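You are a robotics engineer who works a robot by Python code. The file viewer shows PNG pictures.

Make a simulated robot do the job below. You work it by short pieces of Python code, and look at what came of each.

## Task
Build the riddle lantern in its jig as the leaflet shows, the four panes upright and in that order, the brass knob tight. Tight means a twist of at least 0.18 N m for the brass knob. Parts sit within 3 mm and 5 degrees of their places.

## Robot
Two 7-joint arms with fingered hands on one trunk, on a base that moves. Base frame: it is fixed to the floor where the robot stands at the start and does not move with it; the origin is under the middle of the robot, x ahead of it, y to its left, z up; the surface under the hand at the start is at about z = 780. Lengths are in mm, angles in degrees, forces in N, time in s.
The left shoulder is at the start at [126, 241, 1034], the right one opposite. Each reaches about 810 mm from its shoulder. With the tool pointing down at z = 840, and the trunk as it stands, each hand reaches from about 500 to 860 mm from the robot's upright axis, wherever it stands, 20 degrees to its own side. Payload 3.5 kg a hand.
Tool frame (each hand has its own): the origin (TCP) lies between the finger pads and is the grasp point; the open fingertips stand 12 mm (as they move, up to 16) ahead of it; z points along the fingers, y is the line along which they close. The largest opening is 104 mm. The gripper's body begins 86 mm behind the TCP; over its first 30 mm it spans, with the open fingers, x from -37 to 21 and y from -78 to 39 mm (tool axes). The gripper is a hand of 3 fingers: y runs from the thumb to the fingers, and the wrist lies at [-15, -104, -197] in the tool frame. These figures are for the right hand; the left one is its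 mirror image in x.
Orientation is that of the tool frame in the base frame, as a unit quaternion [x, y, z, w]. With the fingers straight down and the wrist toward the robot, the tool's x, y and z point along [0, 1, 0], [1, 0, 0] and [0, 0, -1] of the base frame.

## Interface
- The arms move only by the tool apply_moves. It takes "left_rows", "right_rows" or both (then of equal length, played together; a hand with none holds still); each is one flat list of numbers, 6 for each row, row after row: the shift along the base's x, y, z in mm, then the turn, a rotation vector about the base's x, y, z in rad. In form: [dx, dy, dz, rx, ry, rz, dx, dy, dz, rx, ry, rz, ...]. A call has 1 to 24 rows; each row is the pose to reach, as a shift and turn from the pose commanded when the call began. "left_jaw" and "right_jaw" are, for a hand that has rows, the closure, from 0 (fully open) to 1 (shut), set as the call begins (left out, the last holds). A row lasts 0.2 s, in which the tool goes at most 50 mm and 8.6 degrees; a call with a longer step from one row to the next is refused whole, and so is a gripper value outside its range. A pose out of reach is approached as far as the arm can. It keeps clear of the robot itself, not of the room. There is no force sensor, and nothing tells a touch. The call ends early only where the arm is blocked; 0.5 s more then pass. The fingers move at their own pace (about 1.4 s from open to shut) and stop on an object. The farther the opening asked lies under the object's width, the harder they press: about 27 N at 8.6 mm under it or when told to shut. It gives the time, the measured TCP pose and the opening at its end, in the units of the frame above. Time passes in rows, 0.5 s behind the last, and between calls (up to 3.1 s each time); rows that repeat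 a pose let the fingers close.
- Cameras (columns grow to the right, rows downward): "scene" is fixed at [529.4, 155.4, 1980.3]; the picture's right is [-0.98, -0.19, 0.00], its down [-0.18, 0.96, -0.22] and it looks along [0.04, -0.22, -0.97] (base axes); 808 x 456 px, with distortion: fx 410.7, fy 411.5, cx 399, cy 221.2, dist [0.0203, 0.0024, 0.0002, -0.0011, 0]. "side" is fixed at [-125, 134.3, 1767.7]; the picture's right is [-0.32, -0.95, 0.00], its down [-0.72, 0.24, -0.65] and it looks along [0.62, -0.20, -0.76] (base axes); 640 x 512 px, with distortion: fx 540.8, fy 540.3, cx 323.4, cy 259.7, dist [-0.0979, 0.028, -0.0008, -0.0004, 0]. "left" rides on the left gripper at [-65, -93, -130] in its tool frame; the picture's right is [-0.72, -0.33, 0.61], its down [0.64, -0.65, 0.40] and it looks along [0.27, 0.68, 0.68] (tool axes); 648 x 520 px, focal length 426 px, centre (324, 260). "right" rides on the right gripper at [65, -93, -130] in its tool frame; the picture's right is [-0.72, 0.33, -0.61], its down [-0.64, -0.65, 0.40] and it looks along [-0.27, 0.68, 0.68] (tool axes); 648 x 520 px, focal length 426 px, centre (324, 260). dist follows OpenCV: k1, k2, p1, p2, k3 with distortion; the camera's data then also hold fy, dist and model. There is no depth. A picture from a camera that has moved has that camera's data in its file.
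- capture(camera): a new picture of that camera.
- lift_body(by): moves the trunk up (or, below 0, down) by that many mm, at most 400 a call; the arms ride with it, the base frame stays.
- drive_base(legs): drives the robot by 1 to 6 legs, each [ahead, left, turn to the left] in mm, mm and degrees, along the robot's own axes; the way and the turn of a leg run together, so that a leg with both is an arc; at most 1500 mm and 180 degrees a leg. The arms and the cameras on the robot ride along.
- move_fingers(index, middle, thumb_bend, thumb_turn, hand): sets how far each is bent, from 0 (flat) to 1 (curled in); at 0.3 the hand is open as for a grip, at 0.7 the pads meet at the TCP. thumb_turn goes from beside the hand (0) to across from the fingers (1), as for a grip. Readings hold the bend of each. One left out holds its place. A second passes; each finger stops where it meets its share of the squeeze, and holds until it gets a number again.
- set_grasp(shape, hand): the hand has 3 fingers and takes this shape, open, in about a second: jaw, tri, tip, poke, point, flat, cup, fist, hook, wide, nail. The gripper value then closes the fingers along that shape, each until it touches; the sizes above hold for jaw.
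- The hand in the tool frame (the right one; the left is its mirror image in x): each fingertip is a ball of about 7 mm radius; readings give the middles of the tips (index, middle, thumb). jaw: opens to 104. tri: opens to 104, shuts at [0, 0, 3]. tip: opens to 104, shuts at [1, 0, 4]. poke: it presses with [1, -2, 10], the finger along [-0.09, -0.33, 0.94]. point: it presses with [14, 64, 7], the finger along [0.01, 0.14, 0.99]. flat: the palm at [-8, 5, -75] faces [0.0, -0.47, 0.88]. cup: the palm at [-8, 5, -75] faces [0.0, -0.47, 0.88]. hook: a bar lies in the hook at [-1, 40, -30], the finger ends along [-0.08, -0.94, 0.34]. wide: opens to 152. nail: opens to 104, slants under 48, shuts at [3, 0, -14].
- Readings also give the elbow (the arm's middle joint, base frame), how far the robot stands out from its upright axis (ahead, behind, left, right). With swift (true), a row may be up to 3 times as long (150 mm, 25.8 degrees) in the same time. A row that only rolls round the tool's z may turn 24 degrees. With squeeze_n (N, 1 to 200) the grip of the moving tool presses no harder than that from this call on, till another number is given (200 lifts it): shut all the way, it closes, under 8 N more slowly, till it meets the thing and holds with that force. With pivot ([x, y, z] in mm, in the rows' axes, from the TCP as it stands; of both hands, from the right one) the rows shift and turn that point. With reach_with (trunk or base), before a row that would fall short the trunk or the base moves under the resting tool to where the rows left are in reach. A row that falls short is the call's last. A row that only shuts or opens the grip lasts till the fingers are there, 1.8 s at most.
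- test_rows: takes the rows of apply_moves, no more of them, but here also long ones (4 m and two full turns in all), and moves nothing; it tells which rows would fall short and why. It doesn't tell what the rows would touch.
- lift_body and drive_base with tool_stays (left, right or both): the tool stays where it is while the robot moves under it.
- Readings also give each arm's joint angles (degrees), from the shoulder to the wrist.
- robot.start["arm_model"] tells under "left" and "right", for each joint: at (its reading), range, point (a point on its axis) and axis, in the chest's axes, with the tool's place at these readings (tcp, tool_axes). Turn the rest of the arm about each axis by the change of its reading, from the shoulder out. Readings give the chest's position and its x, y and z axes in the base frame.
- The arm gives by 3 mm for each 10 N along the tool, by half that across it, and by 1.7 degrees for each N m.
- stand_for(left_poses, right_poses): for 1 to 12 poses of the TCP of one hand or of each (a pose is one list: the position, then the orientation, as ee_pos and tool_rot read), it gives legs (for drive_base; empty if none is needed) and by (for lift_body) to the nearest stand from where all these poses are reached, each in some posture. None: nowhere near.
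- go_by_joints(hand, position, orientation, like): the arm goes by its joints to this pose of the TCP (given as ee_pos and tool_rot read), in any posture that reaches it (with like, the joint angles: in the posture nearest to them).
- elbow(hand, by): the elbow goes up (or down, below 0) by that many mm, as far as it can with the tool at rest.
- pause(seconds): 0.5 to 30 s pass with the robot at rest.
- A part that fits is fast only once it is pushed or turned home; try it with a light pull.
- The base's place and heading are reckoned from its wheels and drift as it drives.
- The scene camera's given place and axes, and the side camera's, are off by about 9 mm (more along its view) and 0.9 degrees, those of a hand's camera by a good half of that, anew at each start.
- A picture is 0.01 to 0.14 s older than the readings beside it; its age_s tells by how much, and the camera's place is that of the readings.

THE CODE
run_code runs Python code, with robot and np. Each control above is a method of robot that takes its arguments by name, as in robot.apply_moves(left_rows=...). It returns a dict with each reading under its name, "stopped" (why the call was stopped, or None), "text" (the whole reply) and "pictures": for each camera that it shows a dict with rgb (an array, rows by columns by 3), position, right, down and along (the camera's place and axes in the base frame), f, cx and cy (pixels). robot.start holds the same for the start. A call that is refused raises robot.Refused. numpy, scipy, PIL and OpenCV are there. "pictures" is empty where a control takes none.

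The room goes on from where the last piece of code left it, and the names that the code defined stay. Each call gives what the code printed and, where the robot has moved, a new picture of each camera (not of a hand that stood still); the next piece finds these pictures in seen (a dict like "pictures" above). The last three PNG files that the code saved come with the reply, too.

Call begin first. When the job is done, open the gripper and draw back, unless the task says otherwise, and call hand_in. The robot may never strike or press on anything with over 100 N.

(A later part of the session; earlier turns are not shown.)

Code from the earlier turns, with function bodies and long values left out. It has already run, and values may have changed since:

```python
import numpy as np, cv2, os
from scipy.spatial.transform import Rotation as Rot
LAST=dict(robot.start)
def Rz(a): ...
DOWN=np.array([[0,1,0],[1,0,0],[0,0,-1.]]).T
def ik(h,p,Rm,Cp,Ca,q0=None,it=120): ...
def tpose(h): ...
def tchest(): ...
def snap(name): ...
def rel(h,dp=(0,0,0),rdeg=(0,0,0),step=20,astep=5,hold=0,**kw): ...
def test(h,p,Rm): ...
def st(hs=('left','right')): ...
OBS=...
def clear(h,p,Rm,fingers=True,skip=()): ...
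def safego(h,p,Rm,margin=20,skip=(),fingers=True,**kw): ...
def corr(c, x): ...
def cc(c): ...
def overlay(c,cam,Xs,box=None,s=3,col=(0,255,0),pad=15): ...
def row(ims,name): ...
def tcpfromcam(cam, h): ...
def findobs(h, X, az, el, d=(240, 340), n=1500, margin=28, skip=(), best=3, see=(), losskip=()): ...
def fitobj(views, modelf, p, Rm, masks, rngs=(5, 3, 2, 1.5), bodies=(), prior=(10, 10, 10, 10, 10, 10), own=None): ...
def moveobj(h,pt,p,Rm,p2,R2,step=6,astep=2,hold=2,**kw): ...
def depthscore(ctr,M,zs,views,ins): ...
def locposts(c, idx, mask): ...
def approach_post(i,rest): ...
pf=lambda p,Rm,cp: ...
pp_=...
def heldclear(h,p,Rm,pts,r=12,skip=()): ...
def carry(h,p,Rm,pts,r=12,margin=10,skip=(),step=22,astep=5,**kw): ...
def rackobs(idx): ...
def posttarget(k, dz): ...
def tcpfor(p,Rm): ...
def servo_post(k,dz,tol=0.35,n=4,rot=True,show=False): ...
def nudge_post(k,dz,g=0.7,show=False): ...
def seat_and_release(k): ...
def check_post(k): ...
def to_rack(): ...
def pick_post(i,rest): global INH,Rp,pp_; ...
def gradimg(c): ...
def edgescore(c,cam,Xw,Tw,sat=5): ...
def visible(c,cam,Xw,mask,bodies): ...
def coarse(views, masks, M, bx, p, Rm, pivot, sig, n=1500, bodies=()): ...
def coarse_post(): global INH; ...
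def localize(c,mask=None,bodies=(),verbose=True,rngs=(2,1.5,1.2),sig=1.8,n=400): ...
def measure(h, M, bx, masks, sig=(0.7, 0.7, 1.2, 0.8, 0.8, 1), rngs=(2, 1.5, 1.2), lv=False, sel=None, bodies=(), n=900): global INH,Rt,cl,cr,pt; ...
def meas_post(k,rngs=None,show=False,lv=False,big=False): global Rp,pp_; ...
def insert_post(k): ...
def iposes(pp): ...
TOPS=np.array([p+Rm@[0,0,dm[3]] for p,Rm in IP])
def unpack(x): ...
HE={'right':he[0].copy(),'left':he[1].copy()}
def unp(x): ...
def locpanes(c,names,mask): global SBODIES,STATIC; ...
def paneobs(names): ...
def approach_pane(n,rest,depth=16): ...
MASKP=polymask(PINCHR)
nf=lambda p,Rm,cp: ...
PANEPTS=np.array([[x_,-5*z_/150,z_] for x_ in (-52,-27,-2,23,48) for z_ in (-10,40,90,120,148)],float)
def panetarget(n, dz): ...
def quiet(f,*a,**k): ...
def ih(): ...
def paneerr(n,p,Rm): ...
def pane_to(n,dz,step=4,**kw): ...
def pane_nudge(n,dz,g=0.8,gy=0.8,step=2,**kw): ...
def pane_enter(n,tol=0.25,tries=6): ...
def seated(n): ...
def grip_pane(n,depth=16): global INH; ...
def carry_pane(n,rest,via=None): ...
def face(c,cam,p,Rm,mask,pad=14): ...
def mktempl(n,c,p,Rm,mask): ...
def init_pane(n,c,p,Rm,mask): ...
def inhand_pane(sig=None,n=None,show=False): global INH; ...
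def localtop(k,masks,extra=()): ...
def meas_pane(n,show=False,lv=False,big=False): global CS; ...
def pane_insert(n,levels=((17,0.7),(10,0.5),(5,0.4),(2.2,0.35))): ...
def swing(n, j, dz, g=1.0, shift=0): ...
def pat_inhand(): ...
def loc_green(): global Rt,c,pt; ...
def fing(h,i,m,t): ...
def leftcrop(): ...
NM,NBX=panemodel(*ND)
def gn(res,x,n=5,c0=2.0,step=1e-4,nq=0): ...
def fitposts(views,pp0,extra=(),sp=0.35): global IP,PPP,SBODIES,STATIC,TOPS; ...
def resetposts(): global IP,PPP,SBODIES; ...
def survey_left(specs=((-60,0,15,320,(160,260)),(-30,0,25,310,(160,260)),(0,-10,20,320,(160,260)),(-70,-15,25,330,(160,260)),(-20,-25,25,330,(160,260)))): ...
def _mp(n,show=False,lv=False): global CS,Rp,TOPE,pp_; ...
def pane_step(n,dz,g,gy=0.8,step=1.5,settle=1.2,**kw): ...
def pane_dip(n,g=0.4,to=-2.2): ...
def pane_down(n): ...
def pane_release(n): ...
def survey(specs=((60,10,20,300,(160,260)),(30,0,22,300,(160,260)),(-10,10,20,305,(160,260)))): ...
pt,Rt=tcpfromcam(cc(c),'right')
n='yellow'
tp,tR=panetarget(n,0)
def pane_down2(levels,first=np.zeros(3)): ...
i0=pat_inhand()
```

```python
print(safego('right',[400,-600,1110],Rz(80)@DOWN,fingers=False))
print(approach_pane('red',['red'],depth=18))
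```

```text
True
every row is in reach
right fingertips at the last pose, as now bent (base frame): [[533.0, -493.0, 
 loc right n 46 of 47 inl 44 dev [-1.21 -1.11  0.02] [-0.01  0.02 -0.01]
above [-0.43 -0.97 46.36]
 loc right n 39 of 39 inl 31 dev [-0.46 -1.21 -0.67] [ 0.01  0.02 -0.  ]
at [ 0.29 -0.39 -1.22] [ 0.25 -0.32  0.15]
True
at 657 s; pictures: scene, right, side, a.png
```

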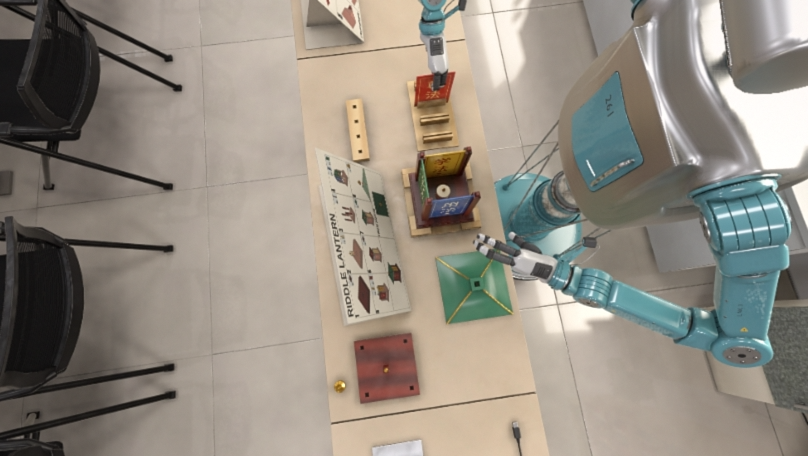

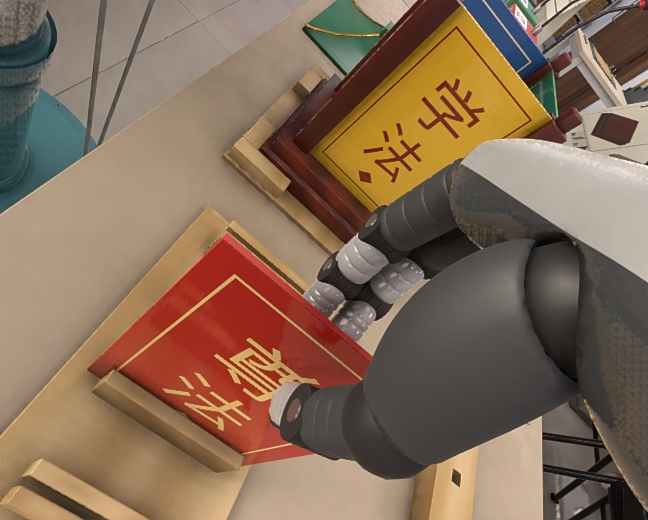

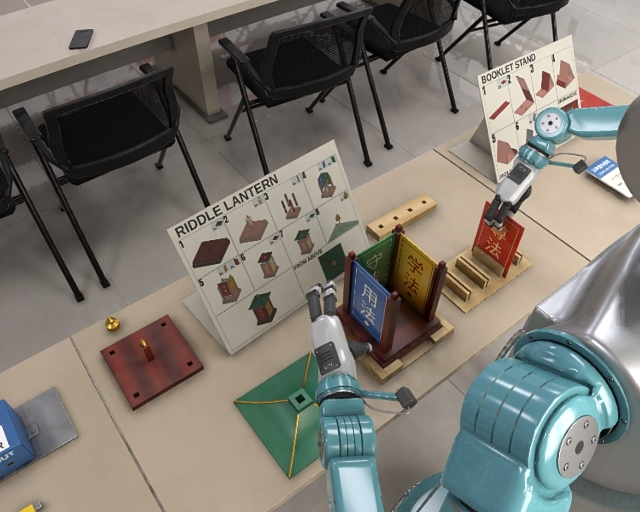

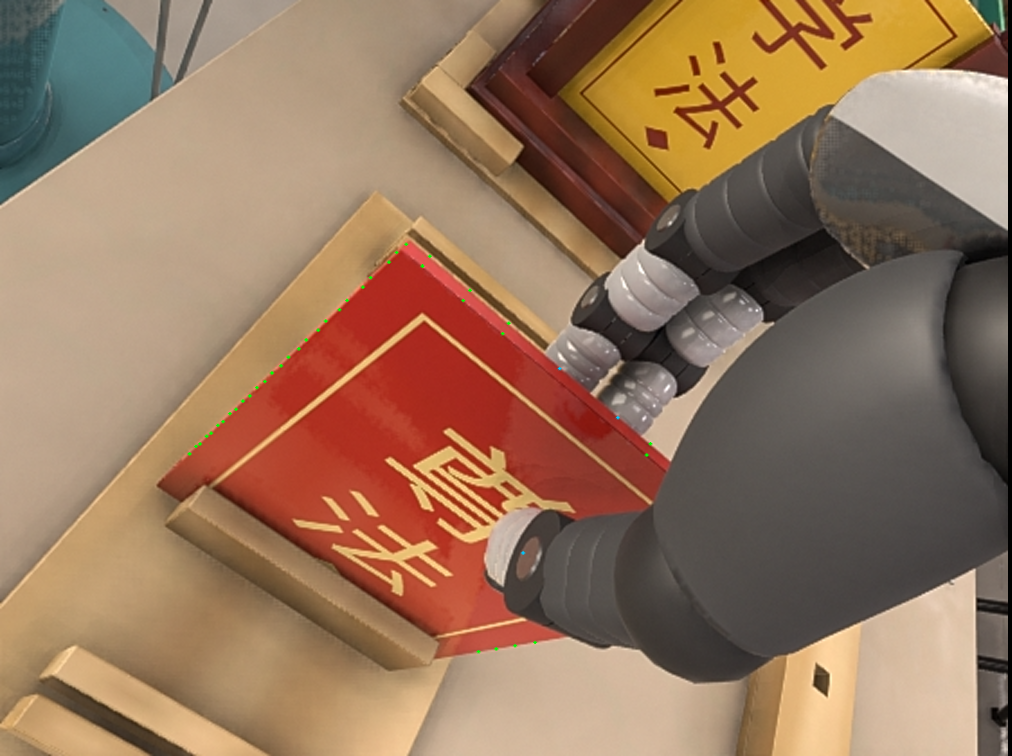

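```python
INH=(np.array([-2.5,-0.9,-17.]),DOWN.T@Rz(-90))
Cp_,Ca_=tchest()
for dz in (42,0,-80,-169):
    tp,tR=panetarget('red',dz)
    for fl in (0,180):
        pT,RT=tcpfor(tp,tR@Rz(fl));yaw=Rot.from_matrix(RT@DOWN.T).as_euler('xyz',degrees=True)[2]
        if abs(yaw)<90:
            q,e,m,pts=ik('right',pT,RT,Cp_,Ca_,LAST['right_joint angles'],it=100)
            print(dz,fl,pT,'%.1f'%yaw,np.round(q),'e %.1f m %.0f'%(e,m),test('right',pT,RT)[:260].replace('\n',' '))
print([ (j['range']) for j in robot.start['arm_model']['right']['joints']] if 'joints' in robot.start['arm_model']['right'] else robot.start['arm_model']['right'])
```

```text
42 0 [ 314.63 -349.07 1184.17] 0.7 [119.  16. -98. 123.  74. -86. 109.] e 0.0 m 21 every row is in reach right fingertips at the last pose, as now bent (base frame): [[425.0, -219.0, 1181.0], [430.0, -235.0, 1181.0], [389.0, -240.0, 1182.0]]
0 0 [ 314.63 -349.07 1142.17] 0.7 [ 111.   15. -100.  125.   66.  -88.  112.] e 0.0 m 19 every row is in reach right fingertips at the last pose, as now bent (base frame): [[425.0, -219.0, 1139.0], [430.0, -235.0, 1139.0], [389.0, -240.0, 1140.0]]
-80 0 [ 314.63 -349.07 1062.17] 0.7 [  93.   15. -102.  124.   49.  -93.  111.] e 0.0 m 20 every row is in reach right fingertips at the last pose, as now bent (base frame): [[425.0, -219.0, 1059.0], [430.0, -235.0, 1059.0], [389.0, -240.0, 1060.0]]
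-169 0 [ 314.63 -349.07  973.17] 0.7 [ 66.  17. -94. 118.  25. -98.  98.] e 0.0 m 17 every row is in reach right fingertips at the last pose, as now bent (base frame): [[425.0, -219.0, 970.0], [430.0, -235.0, 970.0], [389.0, -240.0, 971.0]]
{'at': [125.04, 57.93, -50.28, 110.41, 88.17, -115.16, 48.51], 'range': [[-66.0, 170.0], [-23.0, 147.0], [-147.0, 147.0], [2.0, 144.0], [-164.0, 164.0], [-115.0, 115.0], [-172.0, 172.0]], 'point': [[20.0, -173.5, 0.0], [20.0, -240.5, 0.0], [59.3, -317.2, 27.6], [155.9, -484.4, 117.7], [169.7, -442.6, 200.4], [170.6, -314.2, 339.5], [215.3, -314.3, 307.4]], 'axis': [[0.0, -1.0, 0.0], [0.5741, 0.0, -0.8188], [0.4348, -0.8474, 0.3049], [-0.8849, -0.3394, 0.3189], [0.0047, 0.6783, 0.7348], [0.4372, -0.6622, 0.6085], [0.812, -0.0002, -0.5837]], 'slides': [False, False, False, False, False, False, False], 'tcp': [329.0, -299.2, 182.2], 'tool_axes': [[0.0, 1.0, -0.0004], [0.9548, 0.0001, 0.2972], [0.2972, -0.0004, -0.9548]]}
at 657 s; pictures: scene, side
```

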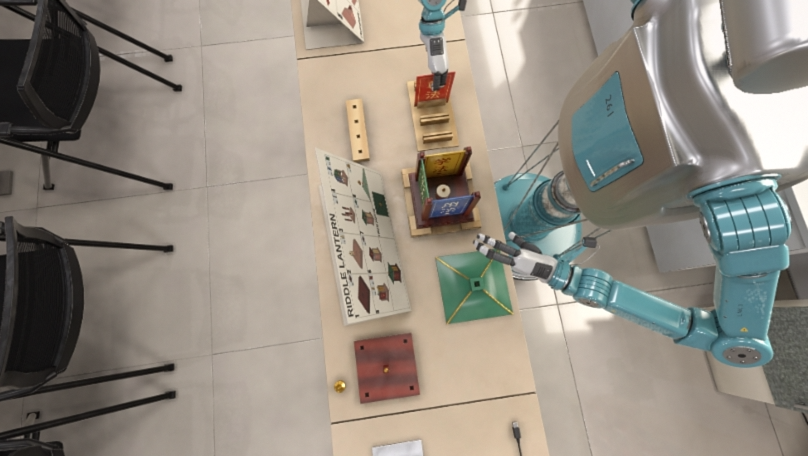

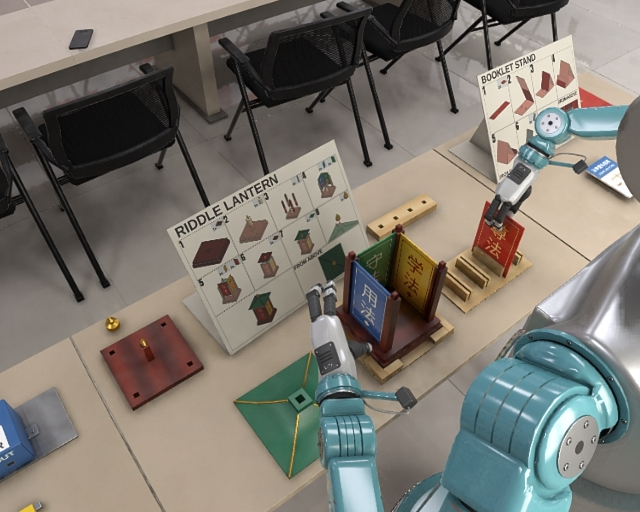

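```python
fing('right',0.66,0.66,0.66);fing('right',0.712,0.712,0.712)
rel('right',(0,0,12),step=3,hold=8);print(LAST['right_fingertips'],LAST['right_bend'])
```

```text
(0.66, 0.66, 0.66) gap 11.3 [[5.8, 11.8, 3.8], [-10.3, 12.4, 4.2], [-1.1, -13.3, 3.1]] [0.66, 0.67, 0.65, 1.0]
(0.712, 0.712, 0.712) gap 0.3 [[6.2, 4.5, 3.3], [-11.9, 5.0, 2.2], [-1.0, -8.0, 2.7]] [0.71, 0.71, 0.69, 1.0]
[[6.7, 5.1, 1.5], [-11.9, 5.0, 2.2], [-0.4, -7.9, 1.8]] [0.71, 0.71, 0.69, 1.0]
at 661 s; pictures: scene, right, side
```

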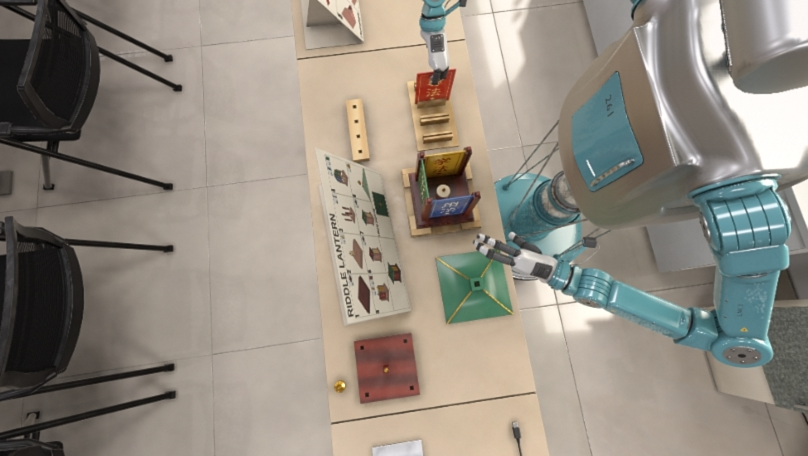

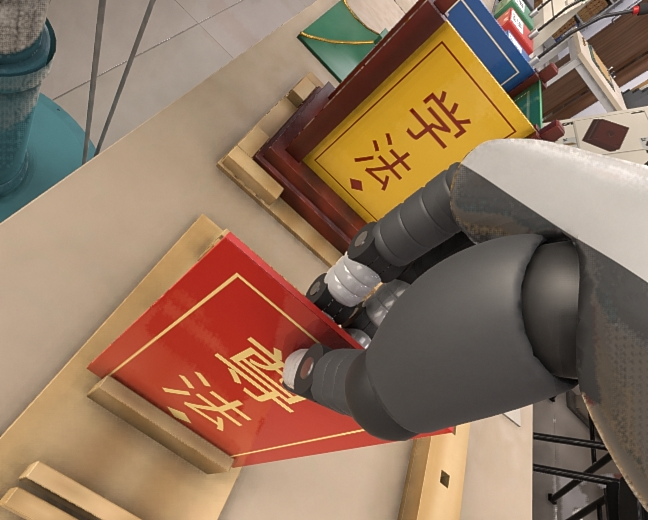

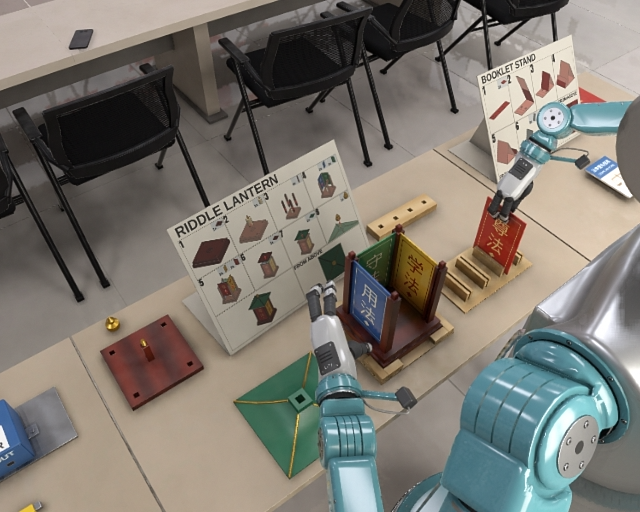

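```python
rel('right',(0,0,48),step=6,hold=5)
print(LAST['right_fingertips'],LAST['right_finger_gap'])
CURP='red';n='red';INH=(np.array([-2.5,-1,-19.]),DOWN.T@Rz(-90))
c=snap('right');c['fit']=corr(c,HE['right']);pt,Rt=tcpfromcam(cc(c),'right')
p,Rm=coarse([c],[MASKP],NM,NBX,pt+Rt@INH[0],Rt@INH[1],pt,(1,1,1.5,2,1.5,3),n=2500)
p,Rm=fitobj([c],nf,p,Rm,[MASKP],rngs=(3,2,1.5),own=NBX)
INH=(Rt.T@(p-pt),Rt.T@Rm);print(ih())
row([overlay(c,cc(c),[nf(p,Rm,0)[0][fitobj.E[0][2]],nf(p,Rm,0)[0][~fitobj.E[0][2]]],box=(30,150,500,515),s=2)],'b.png')
```

```text
[[6.0, 5.1, 2.4], [-11.9, 5.0, 2.2], [-0.4, -7.9, 1.8]] 0.3
 coarse [-0.14  1.33 -0.54  0.18  0.26 -1.96] score 1.00 from 0.68
 fit n [np.int64(62)] inl 56 sd [0.06 0.23 0.41 0.05 0.03 0.16]
[ -2.45  -0.44 -19.26  -0.21   0.41   1.74  -1.27   0.22 148.73]
at 664 s; pictures: scene, right, side, b.png
```

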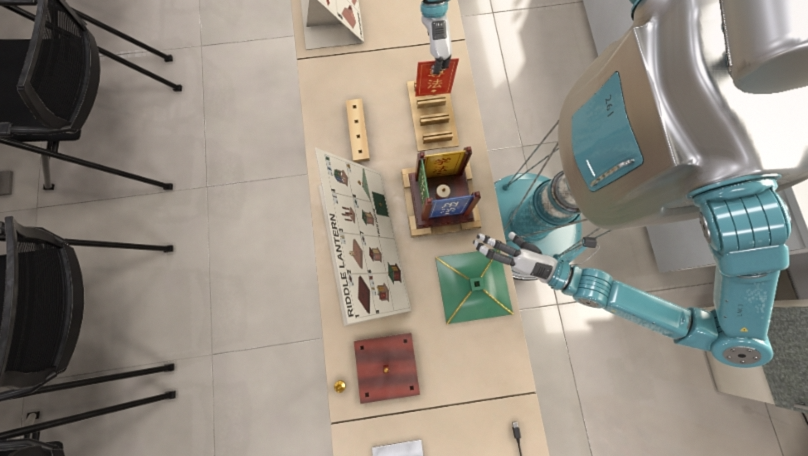

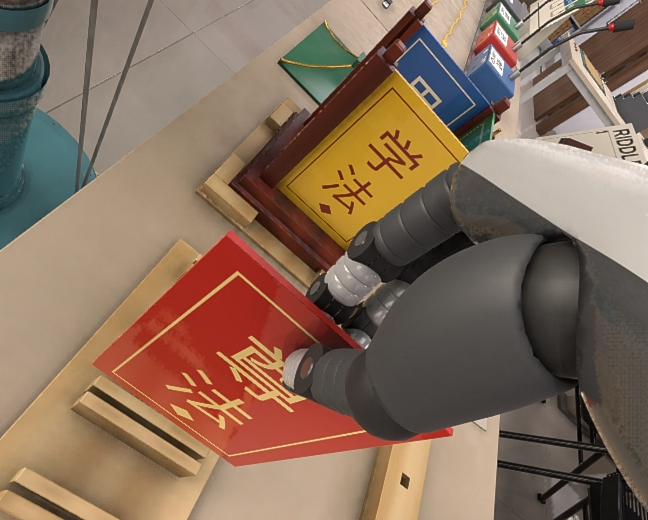

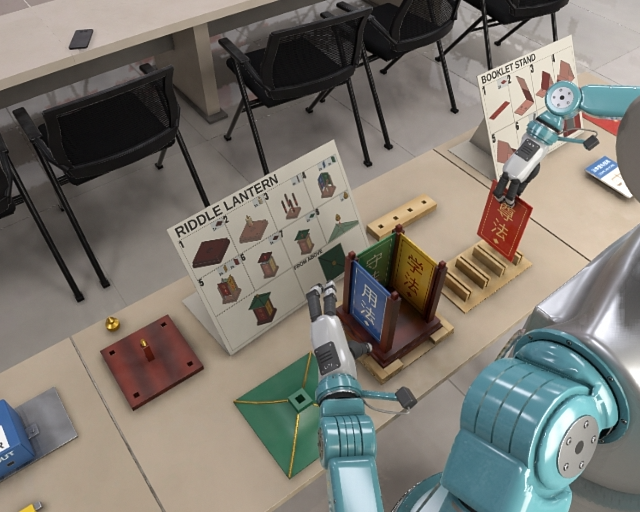

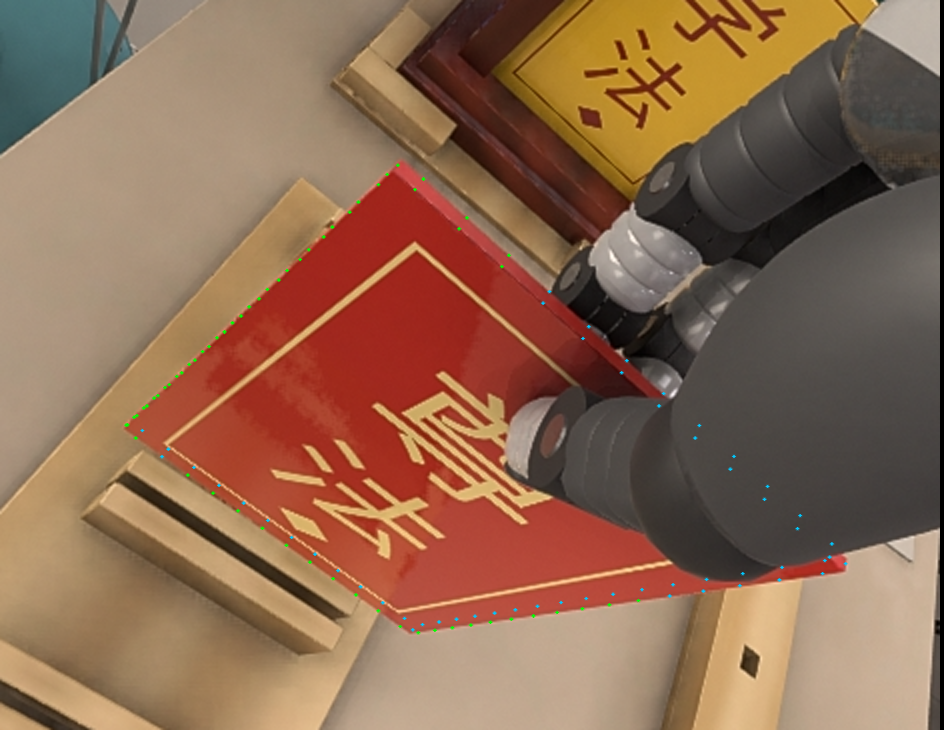

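```python
mktempl('red',c,p,Rm,MASKP)
paneobs([]);p_,R_=tpose('right')
print(carry('right',[p_[0],p_[1],1195],R_,PANEPTS,r=5,skip=('panerack',)))
inhand_pane()
pT,RT=tcpfor(*panetarget('red',42));print(pT,Rot.from_matrix(RT@DOWN.T).as_euler('xyz',degrees=True),test('right',pT,RT)[:200])
X=(TOPS[0]+TOPS[3])/2+[0,0,5]
OBS['tmpR']=((150,-420,1050),(380,-250,1400));OBS['tmpL']=((304,-420,821),(443,-281,1006))
see=[TOPS[0]+[0,0,40],TOPS[3]+[0,0,40],TOPS[0]-[0,0,60],TOPS[3]-[0,0,60]]
o=findobs('left',X,(100,140),(3,25),d=(230,380),n=5000,margin=32,best=5,see=see,losskip=('tmpR','tmpL','ip3','ip0','in_blue'))
```

```text
residual right [-2.14  3.99 -0.8 ] [0. 0. 0.]
True
 pattern 51 of 60 rms 0.14
 fit n [np.int64(63)] inl 54 sd [0.06 0.2  0.33 0.05 0.04 0.12]
[ -2.05  -0.49 -19.29  -0.37   0.15   2.09  -1.65   0.6  148.71]
[ 314.02 -349.56 1181.88] [-0.13  0.37  2.77] every row is in reach
right fingertips at the last pose, as now bent (base frame): [[410.0, -222.0, 1179.0], [417.0, -239.0, 1180.0], [400.0, -232.0, 1180.0]]
obs [ 285.14 -217.01  944.13] cam [ 143.13 -152.45 1017.9 ] cl 41.1 marg 30 rpy [-47.5  -28.95  -5.  ] (np.float64(41.1), 'tmpL') every row is in reach left fingertips at the last pose, as now bent (base frame): [[389.0, -109.0, 9
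obs [ 281.5  -207.81  952.42] cam [ 125.95 -163.33 1012.4 ] cl 43.2 marg 23 rpy [-29.11 -37.   -13.67] (np.float64(41.7), 'tmpR') every row is in reach left fingertips at the last pose, as now bent (base frame): [[380.0, -110.0, 9
obs [ 274.03 -225.46  949.4 ] cam [ 131.18 -159.43 1020.16] cl 44.3 marg 32 rpy [-62.65 -23.44   8.15] (np.float64(44.3), 'tmpL') every row is in reach left fingertips at the last pose, as now bent (base frame): [[380.0, -108.0, 9
obs [ 265.3  -230.56  973.74] cam [ 107.83 -176.   1018.5 ] cl 42.3 marg 31 rpy [-70.18 -29.95  17.87] (np.float64(38.1), 'tmpR') every row is in reach left fingertips at the last pose, as now bent (base frame): [[367.0, -110.0, 1
obs [ 272.74 -217.85  968.2 ] cam [ 124.16 -158.78 1033.08] cl 48.0 marg 26 rpy [-55.22 -29.63   4.16] (np.float64(41.2), 'tmpR') every row is in reach left fingertips at the last pose, as now bent (base frame): [[375.0, -106.0, 1
1307 candidates
at 667 s; pictures: scene, right, side
```

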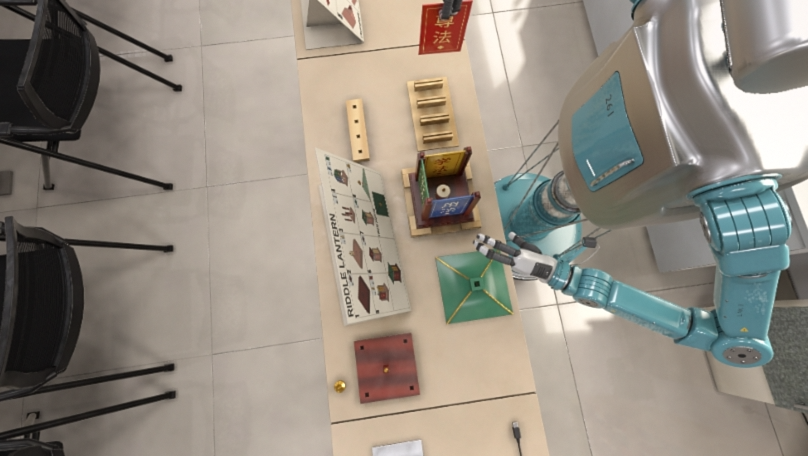

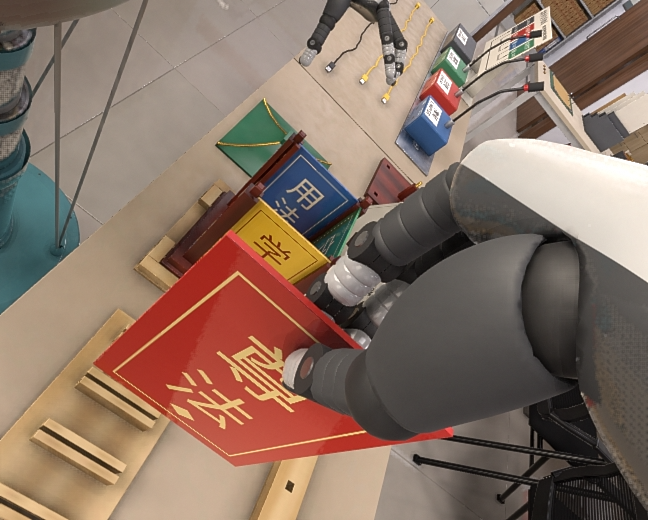

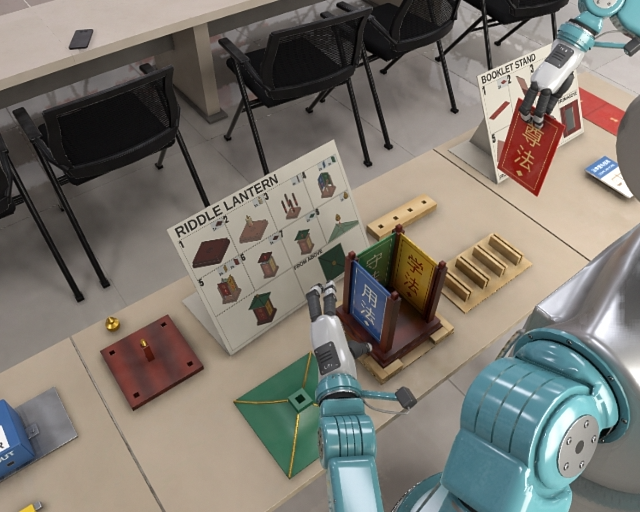

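```python
OBS_L5=o[0]
print(safego('left',*OBS_L5,margin=25,hold=2))
OBS.pop('tmpR');OBS.pop('tmpL')
print(carry('right',[380,-520,1200],Rz(45)@DOWN,PANEPTS,r=5,step=18,astep=4),carry('right',pT+[0,0,6],RT,PANEPTS,r=5,step=15,astep=4,hold=5));st()
meas_pane('red',show=True,lv=True)
```

```text
True
True True
left T [ 284.8  -217.18  945.2 ] rpy [-47.28 -29.04  -5.12] gap 100.4 q [-10.9, 48.5, -33.2, 114.2, 26.2, 6.1, 44.2] elb [ -55.58  113.88 1106.1 ]
right T [ 315.35 -349.33 1188.8 ] rpy [-0.1   0.35  2.49] gap 0.3 q [106.0, 17.0, -86.8, 123.2, 68.3, -97.7, 102.0] elb [ 268.36 -643.82 1383.  ]
675 red thick [1.97 1.09] along -0.75 h [49.03 48.45] top [0.19 0.13] ih [-19.47  -0.84   0.31   2.32] posts [-0.03 -0.06  0.14  0.06] n [38, 63] [359, 325] inl 0.91
at 675 s; pictures: scene, right, left, side, a.png
```

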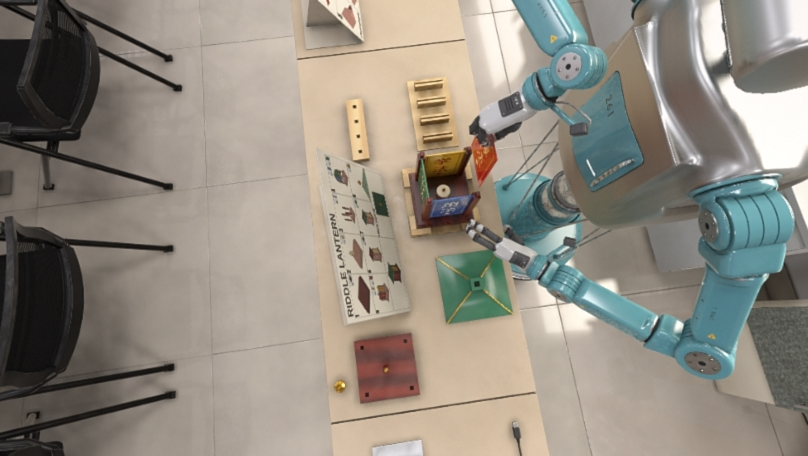

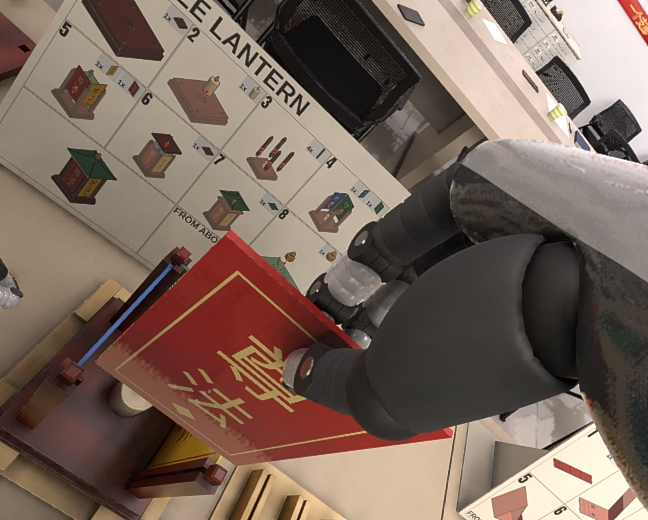

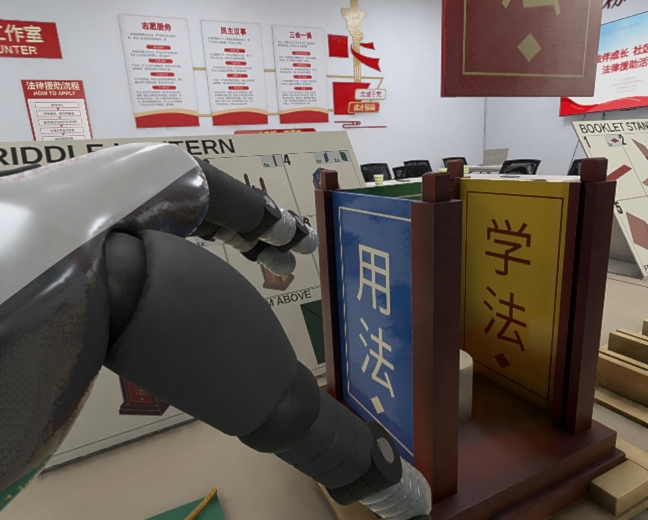

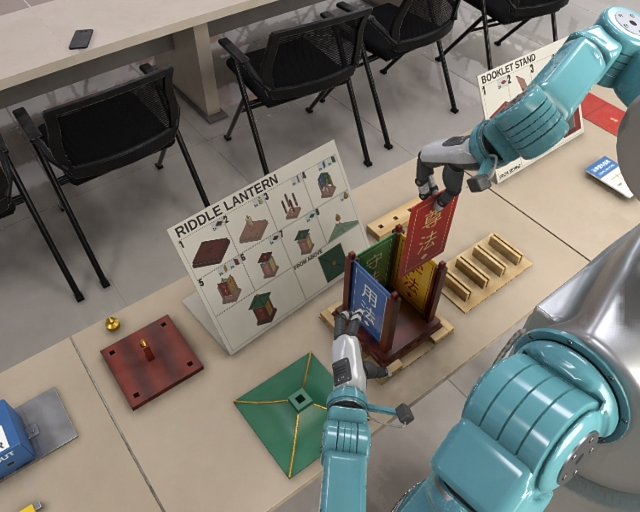

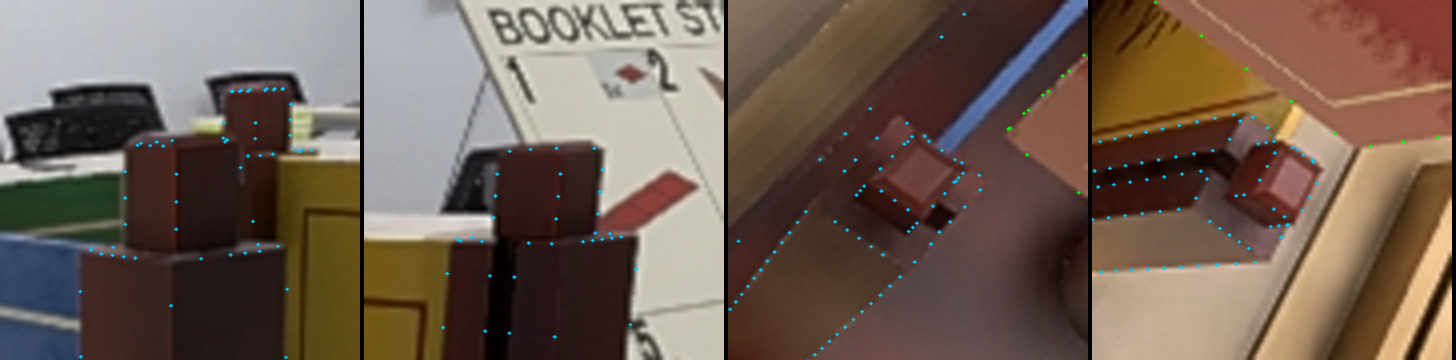

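```python
n='red'
pane_to(n,32);pane_step(n,22,0.8);pane_step(n,17,0.6,show=True)
```

```text
676 red thick [-0.15 -1.04] along -0.35 h [31.58 32.02] top [-0.94 -0.61] ih [-19.57  -0.94   0.24   2.31] posts [-0.02 -0.05  0.23  0.14] n [42, 63] [358, 323] inl 0.90
679 red thick [-0.15 -0.07] along -0.25 h [22.19 22.47] top [-0.66  0.07] ih [-19.55  -0.85   0.34   2.33] posts [-0.05  0.01  0.14  0.05] n [45, 63] [351, 314] inl 0.92
680 red thick [0.02 0.16] along 0.77 h [17.32 17.66] top [0.25 0.13] ih [-19.57  -0.9    0.29   2.3 ] posts [-0.03 -0.01  0.09  0.05] n [35, 63] [347, 308] inl 0.91
at 681 s; pictures: scene, right, side, a.png
```

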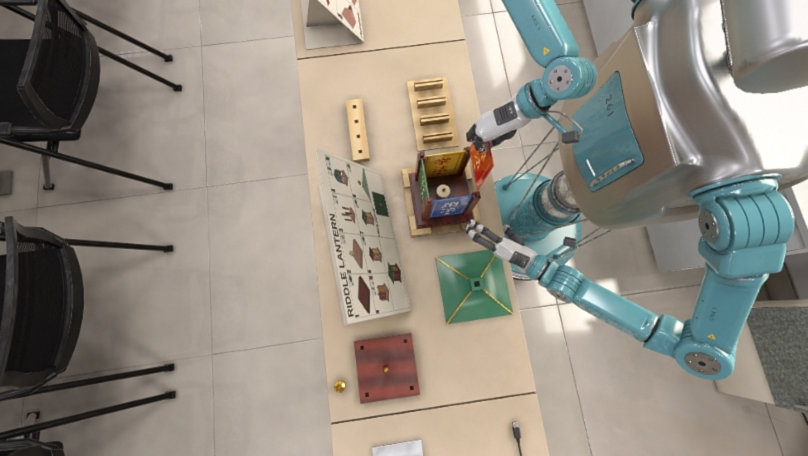

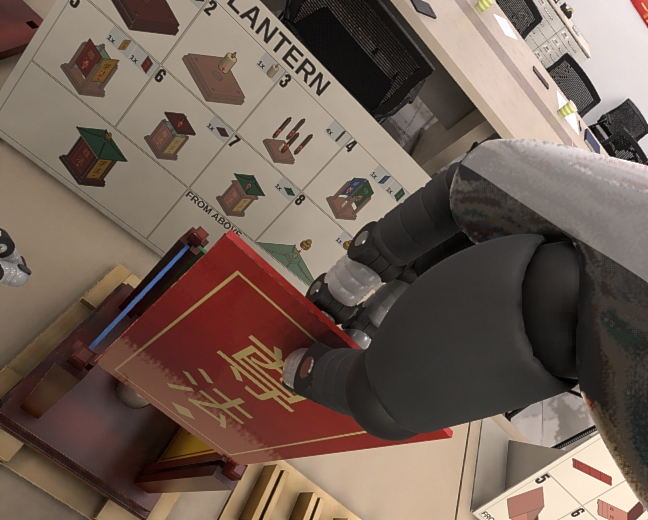

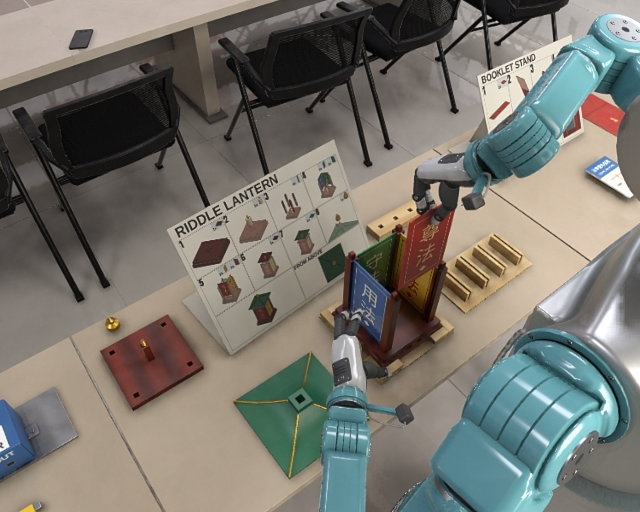

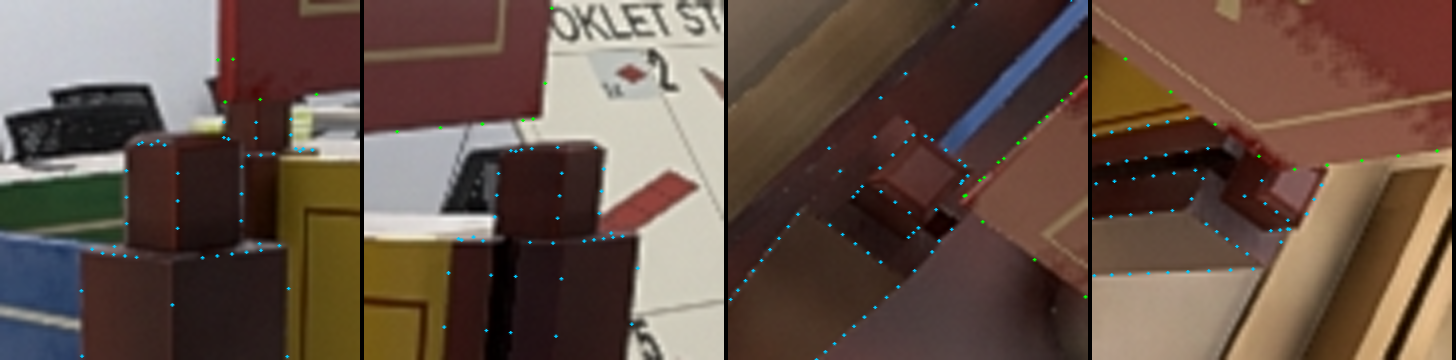

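```python
pane_step(n,10,0.7);pane_step(n,5,0.5);pane_step(n,1.8,0.5,show=True)
```

```text
683 red thick [0.32 0.34] along -0.07 h [10.03 10.28] top [-0.42  0.44] ih [-19.55  -0.88   0.34   2.36] posts [-0.02 -0.01  0.12  0.06] n [34, 63] [334, 306] inl 0.91
684 red thick [0.07 0.23] along -0.01 h [5.12 5.47] top [-0.52  0.27] ih [-19.6   -0.89   0.3    2.31] posts [-0.    0.01  0.09  0.03] n [35, 63] [327, 302] inl 0.91
686 red thick [-0.18 -0.17] along 0.09 h [1.74 1.98] top [-0.27  0.07] ih [-19.58  -0.84   0.32   2.39] posts [-0.01  0.    0.05  0.01] n [35, 62] [323, 297] inl 0.93
at 686 s; pictures: scene, right, side, a.png
```

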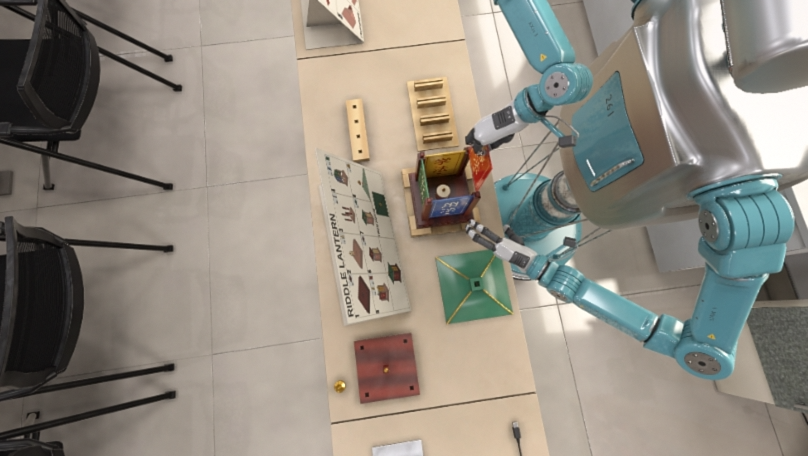

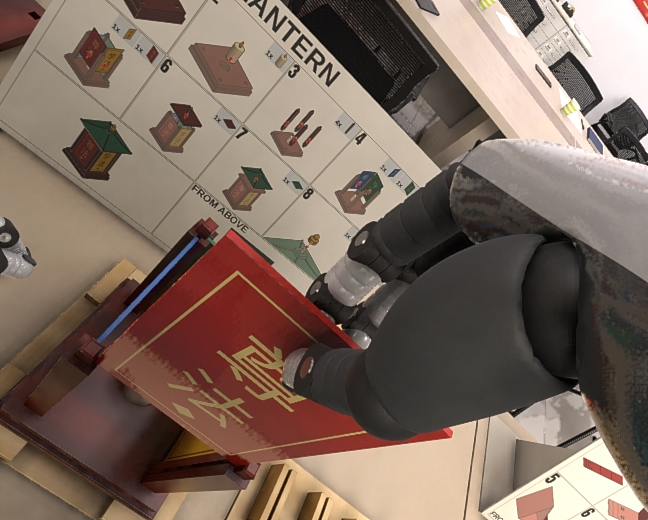

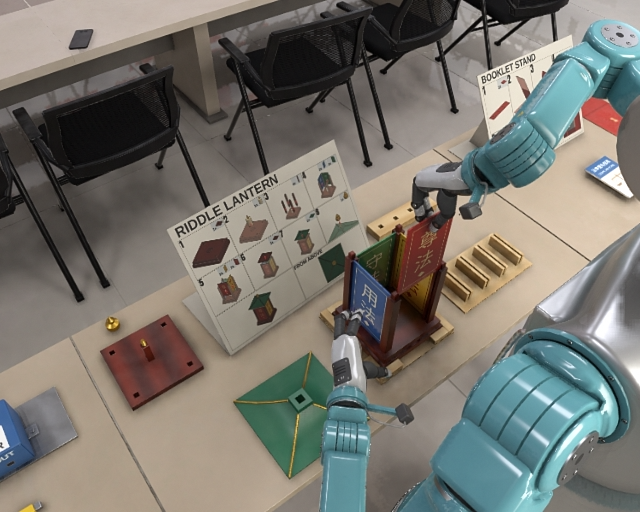

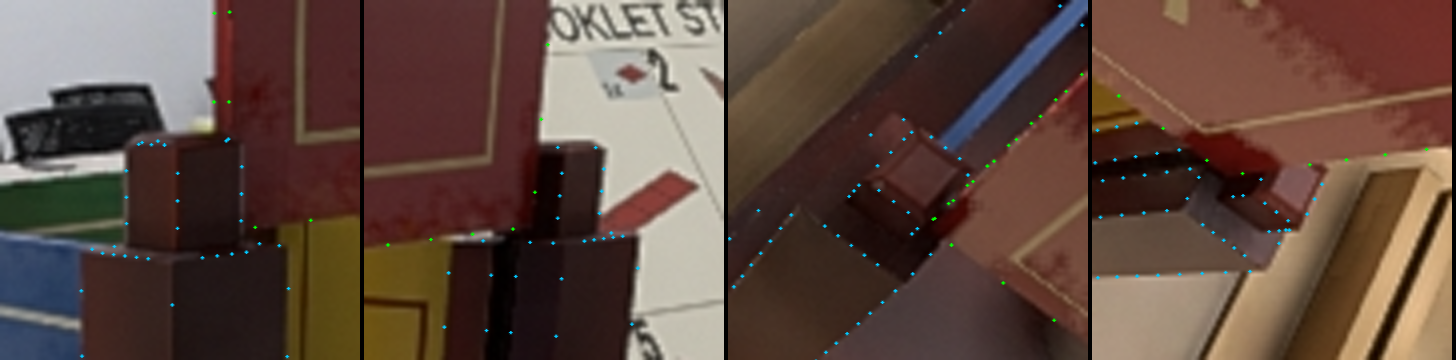

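```python
print(pane_dip(n))
```

```text
689 red thick [0.04 0.14] along -0.61 h [-2.99 -2.56] top [-1.25  0.52] ih [-19.63  -0.79   0.23   2.36] posts [-0.01 -0.    0.09  0.02] n [34, 59] [325, 303] inl 0.91
True
at 689 s; pictures: scene, right, side, a.png
```

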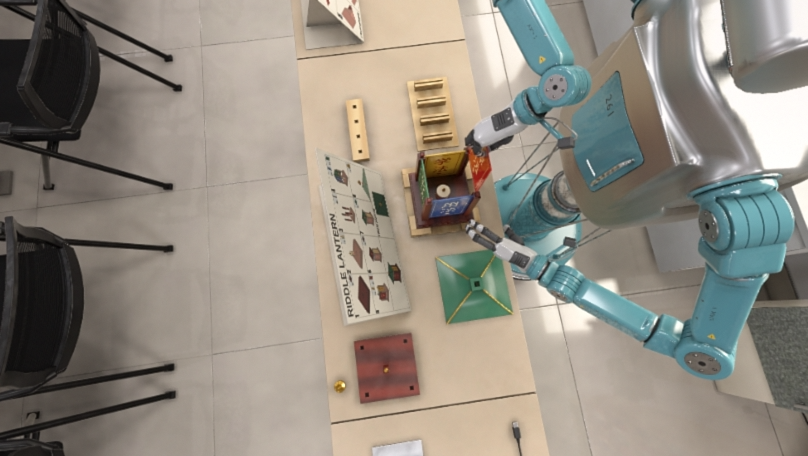

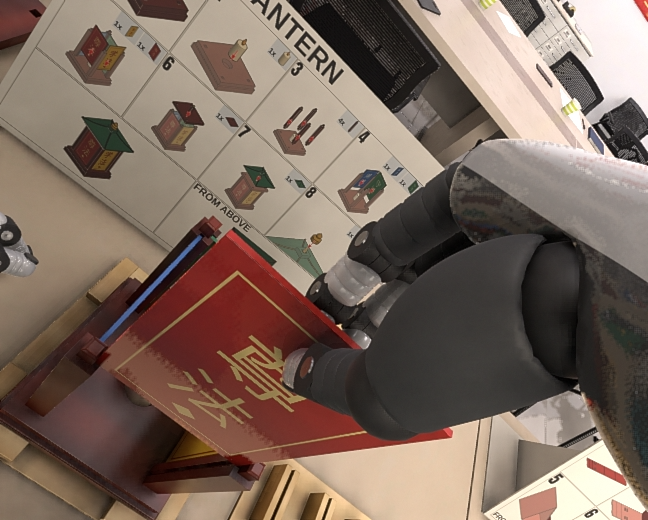

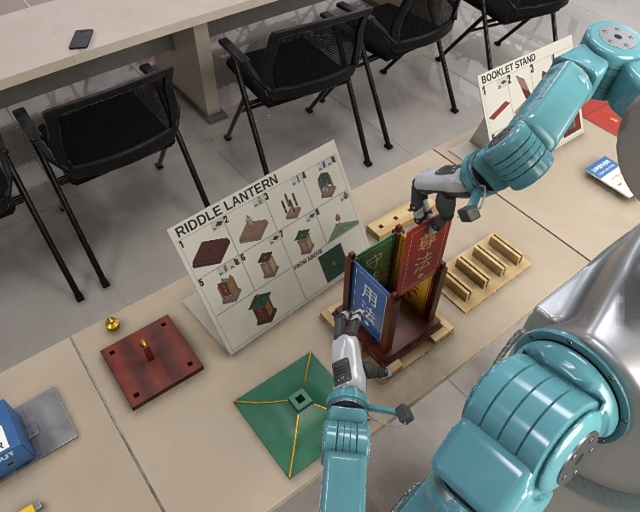

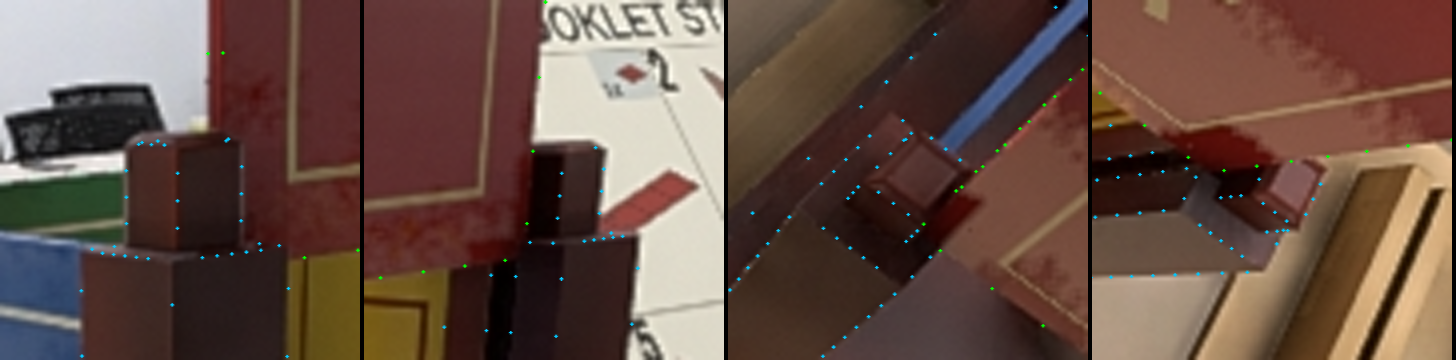

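```python
def pane_down3(n,levels):
    tp,tR=panetarget(n,0);i0=ih()
    for L in levels:
        e=0.7*np.array([TOPE[0],TOPE[1],0])+0.3*np.array([CS[:,0].mean(),CS[:,1].mean(),0])
        if L<-110: e[0]=0
        e=np.clip(e,-1.5,1.5)
        rel('right',-0.6*(tR@e)+[0,0,L-CS[:,2].mean()],step=2.5 if L>-20 else 4,hold=2);meas_pane(n)
        if abs(CS[:,2].mean()-L)>2.5 or abs(CS[1,1]-CS[0,1])>1.8 or abs(ih()[2]-i0[2])>2: print('does not follow');return False
    return True
p_,R_=tpose('right');print(clear('right',p_-[0,0,167],R_,fingers=False),test('right',p_-[0,0,167],R_)[:100])
print(pane_down3(n,(-15,-40,-65,-90,-115)));st()
```

```text
(np.float64(37.2), 'ip0') every row is in reach
right fingertips at the last pose, as now bent (base frame): [[412.0, -222.0, 
690 red thick [-0.36 -0.4 ] along 0.15 h [-15.25 -14.81] top [-0.48 -0.07] ih [-19.76  -0.83   0.24   2.36] posts [-0.03 -0.    0.15  0.07] n [34, 57] [314, 300] inl 0.91
692 red thick [-0.41 -0.38] along 0.60 h [-40.16 -39.88] top [ 0.13 -0.31] ih [-19.7   -0.88   0.32   2.42] posts [ 0.    0.03 -0.09 -0.08] n [34, 51] [305, 287] inl 0.90
694 red thick [-0.39 -0.4 ] along -0.13 h [-64.53 -64.23] top [-0.58 -0.23] ih [-19.69  -0.89   0.32   2.48] posts [ 0.13  0.08 -0.08 -0.09] n [34, 44] [297, 282] inl 0.89
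696 red thick [ 0.06 -0.11] along -0.15 h [-90.95 -90.65] top [-0.54  0.14] ih [-19.57  -0.83   0.33   2.54] posts [ 0.1   0.12  0.07 -0.02] n [41, 37] [290, 276] inl 0.89
698 red thick [ 0.1  -0.08] along -0.55 h [-114.59 -114.69] top [-0.33  0.09] ih [-19.56  -0.92   0.53   2.54] posts [ 0.1   0.16  0.07 -0.03] n [32, 28] [281, 250] inl 0.89
True
left T [ 285.02 -217.15  945.1 ] rpy [-47.28 -29.04  -5.12] gap 100.4 q [-10.7, 48.6, -33.5, 114.0, 27.2, 6.3, 43.2] elb [ -54.16  111.82 1104.5 ]
right T [ 314.75 -349.87 1024.8 ] rpy [-0.48  0.92  3.16] gap 0.3 q [89.9, 14.8, -106.3, 121.4, 43.7, -89.0, 109.9] elb [ 277.57 -629.94 1289.6 ]
at 698 s; pictures: scene, right, side
```

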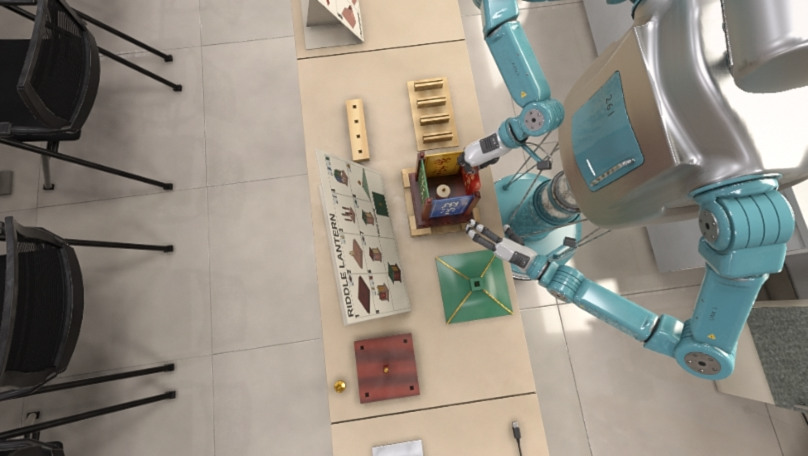

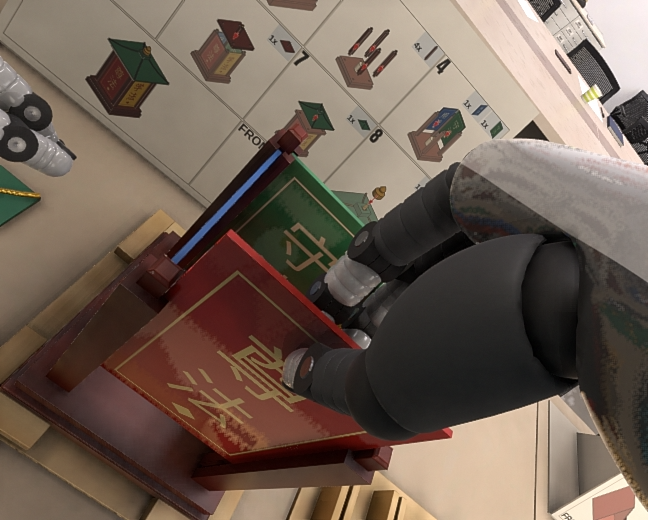

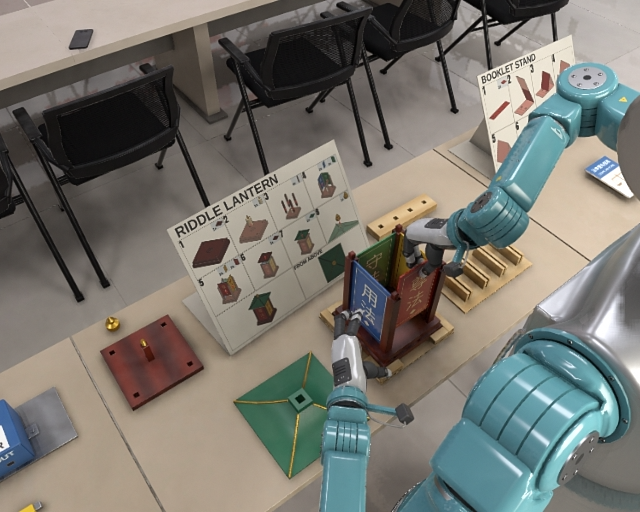

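```python
ok=pane_down2((-140,-158,-166,-169.3));print(ok);meas_pane(n,show=True)
```

```text
-140 tcp says -139.9 in hand change [ 0.03  0.12  0.1   0.09 -0.02 -0.07] [[6.0, 5.1, 2.4], [-11.9, 5.0, 2.2], [0.2, -7.9, 1.8]]
-158 tcp says -157.8 in hand change [ 0.12 -0.37 -0.47 -0.09  0.04  0.03] [[6.0, 5.1, 2.4], [-11.9, 5.0, 2.2], [0.2, -7.9, 1.8]]
-166 tcp says -166.5 in hand change [ 0.17 -0.43 -0.65 -0.11  0.02 -0.05] [[6.0, 5.1, 2.4], [-11.9, 5.0, 2.2], [0.2, -7.9, 1.8]]
-169.3 tcp says -168.3 in hand change [ 0.27 -0.59 -0.88 -0.12  0.01  0.  ] [[6.0, 5.1, 2.4], [-11.9, 5.0, 2.2], [0.2, -7.9, 1.8]]
True
705 red thick [-0.16 -0.5 ] along -2.50 h [-168.94 -168.87] top [-2.57  0.06] ih [-19.54  -0.89   0.47   2.61] posts [ 0.09  0.16  0.02 -0.  ] n [33, 19] [290, 228] inl 0.84
at 705 s; pictures: scene, right, side, a.png
```

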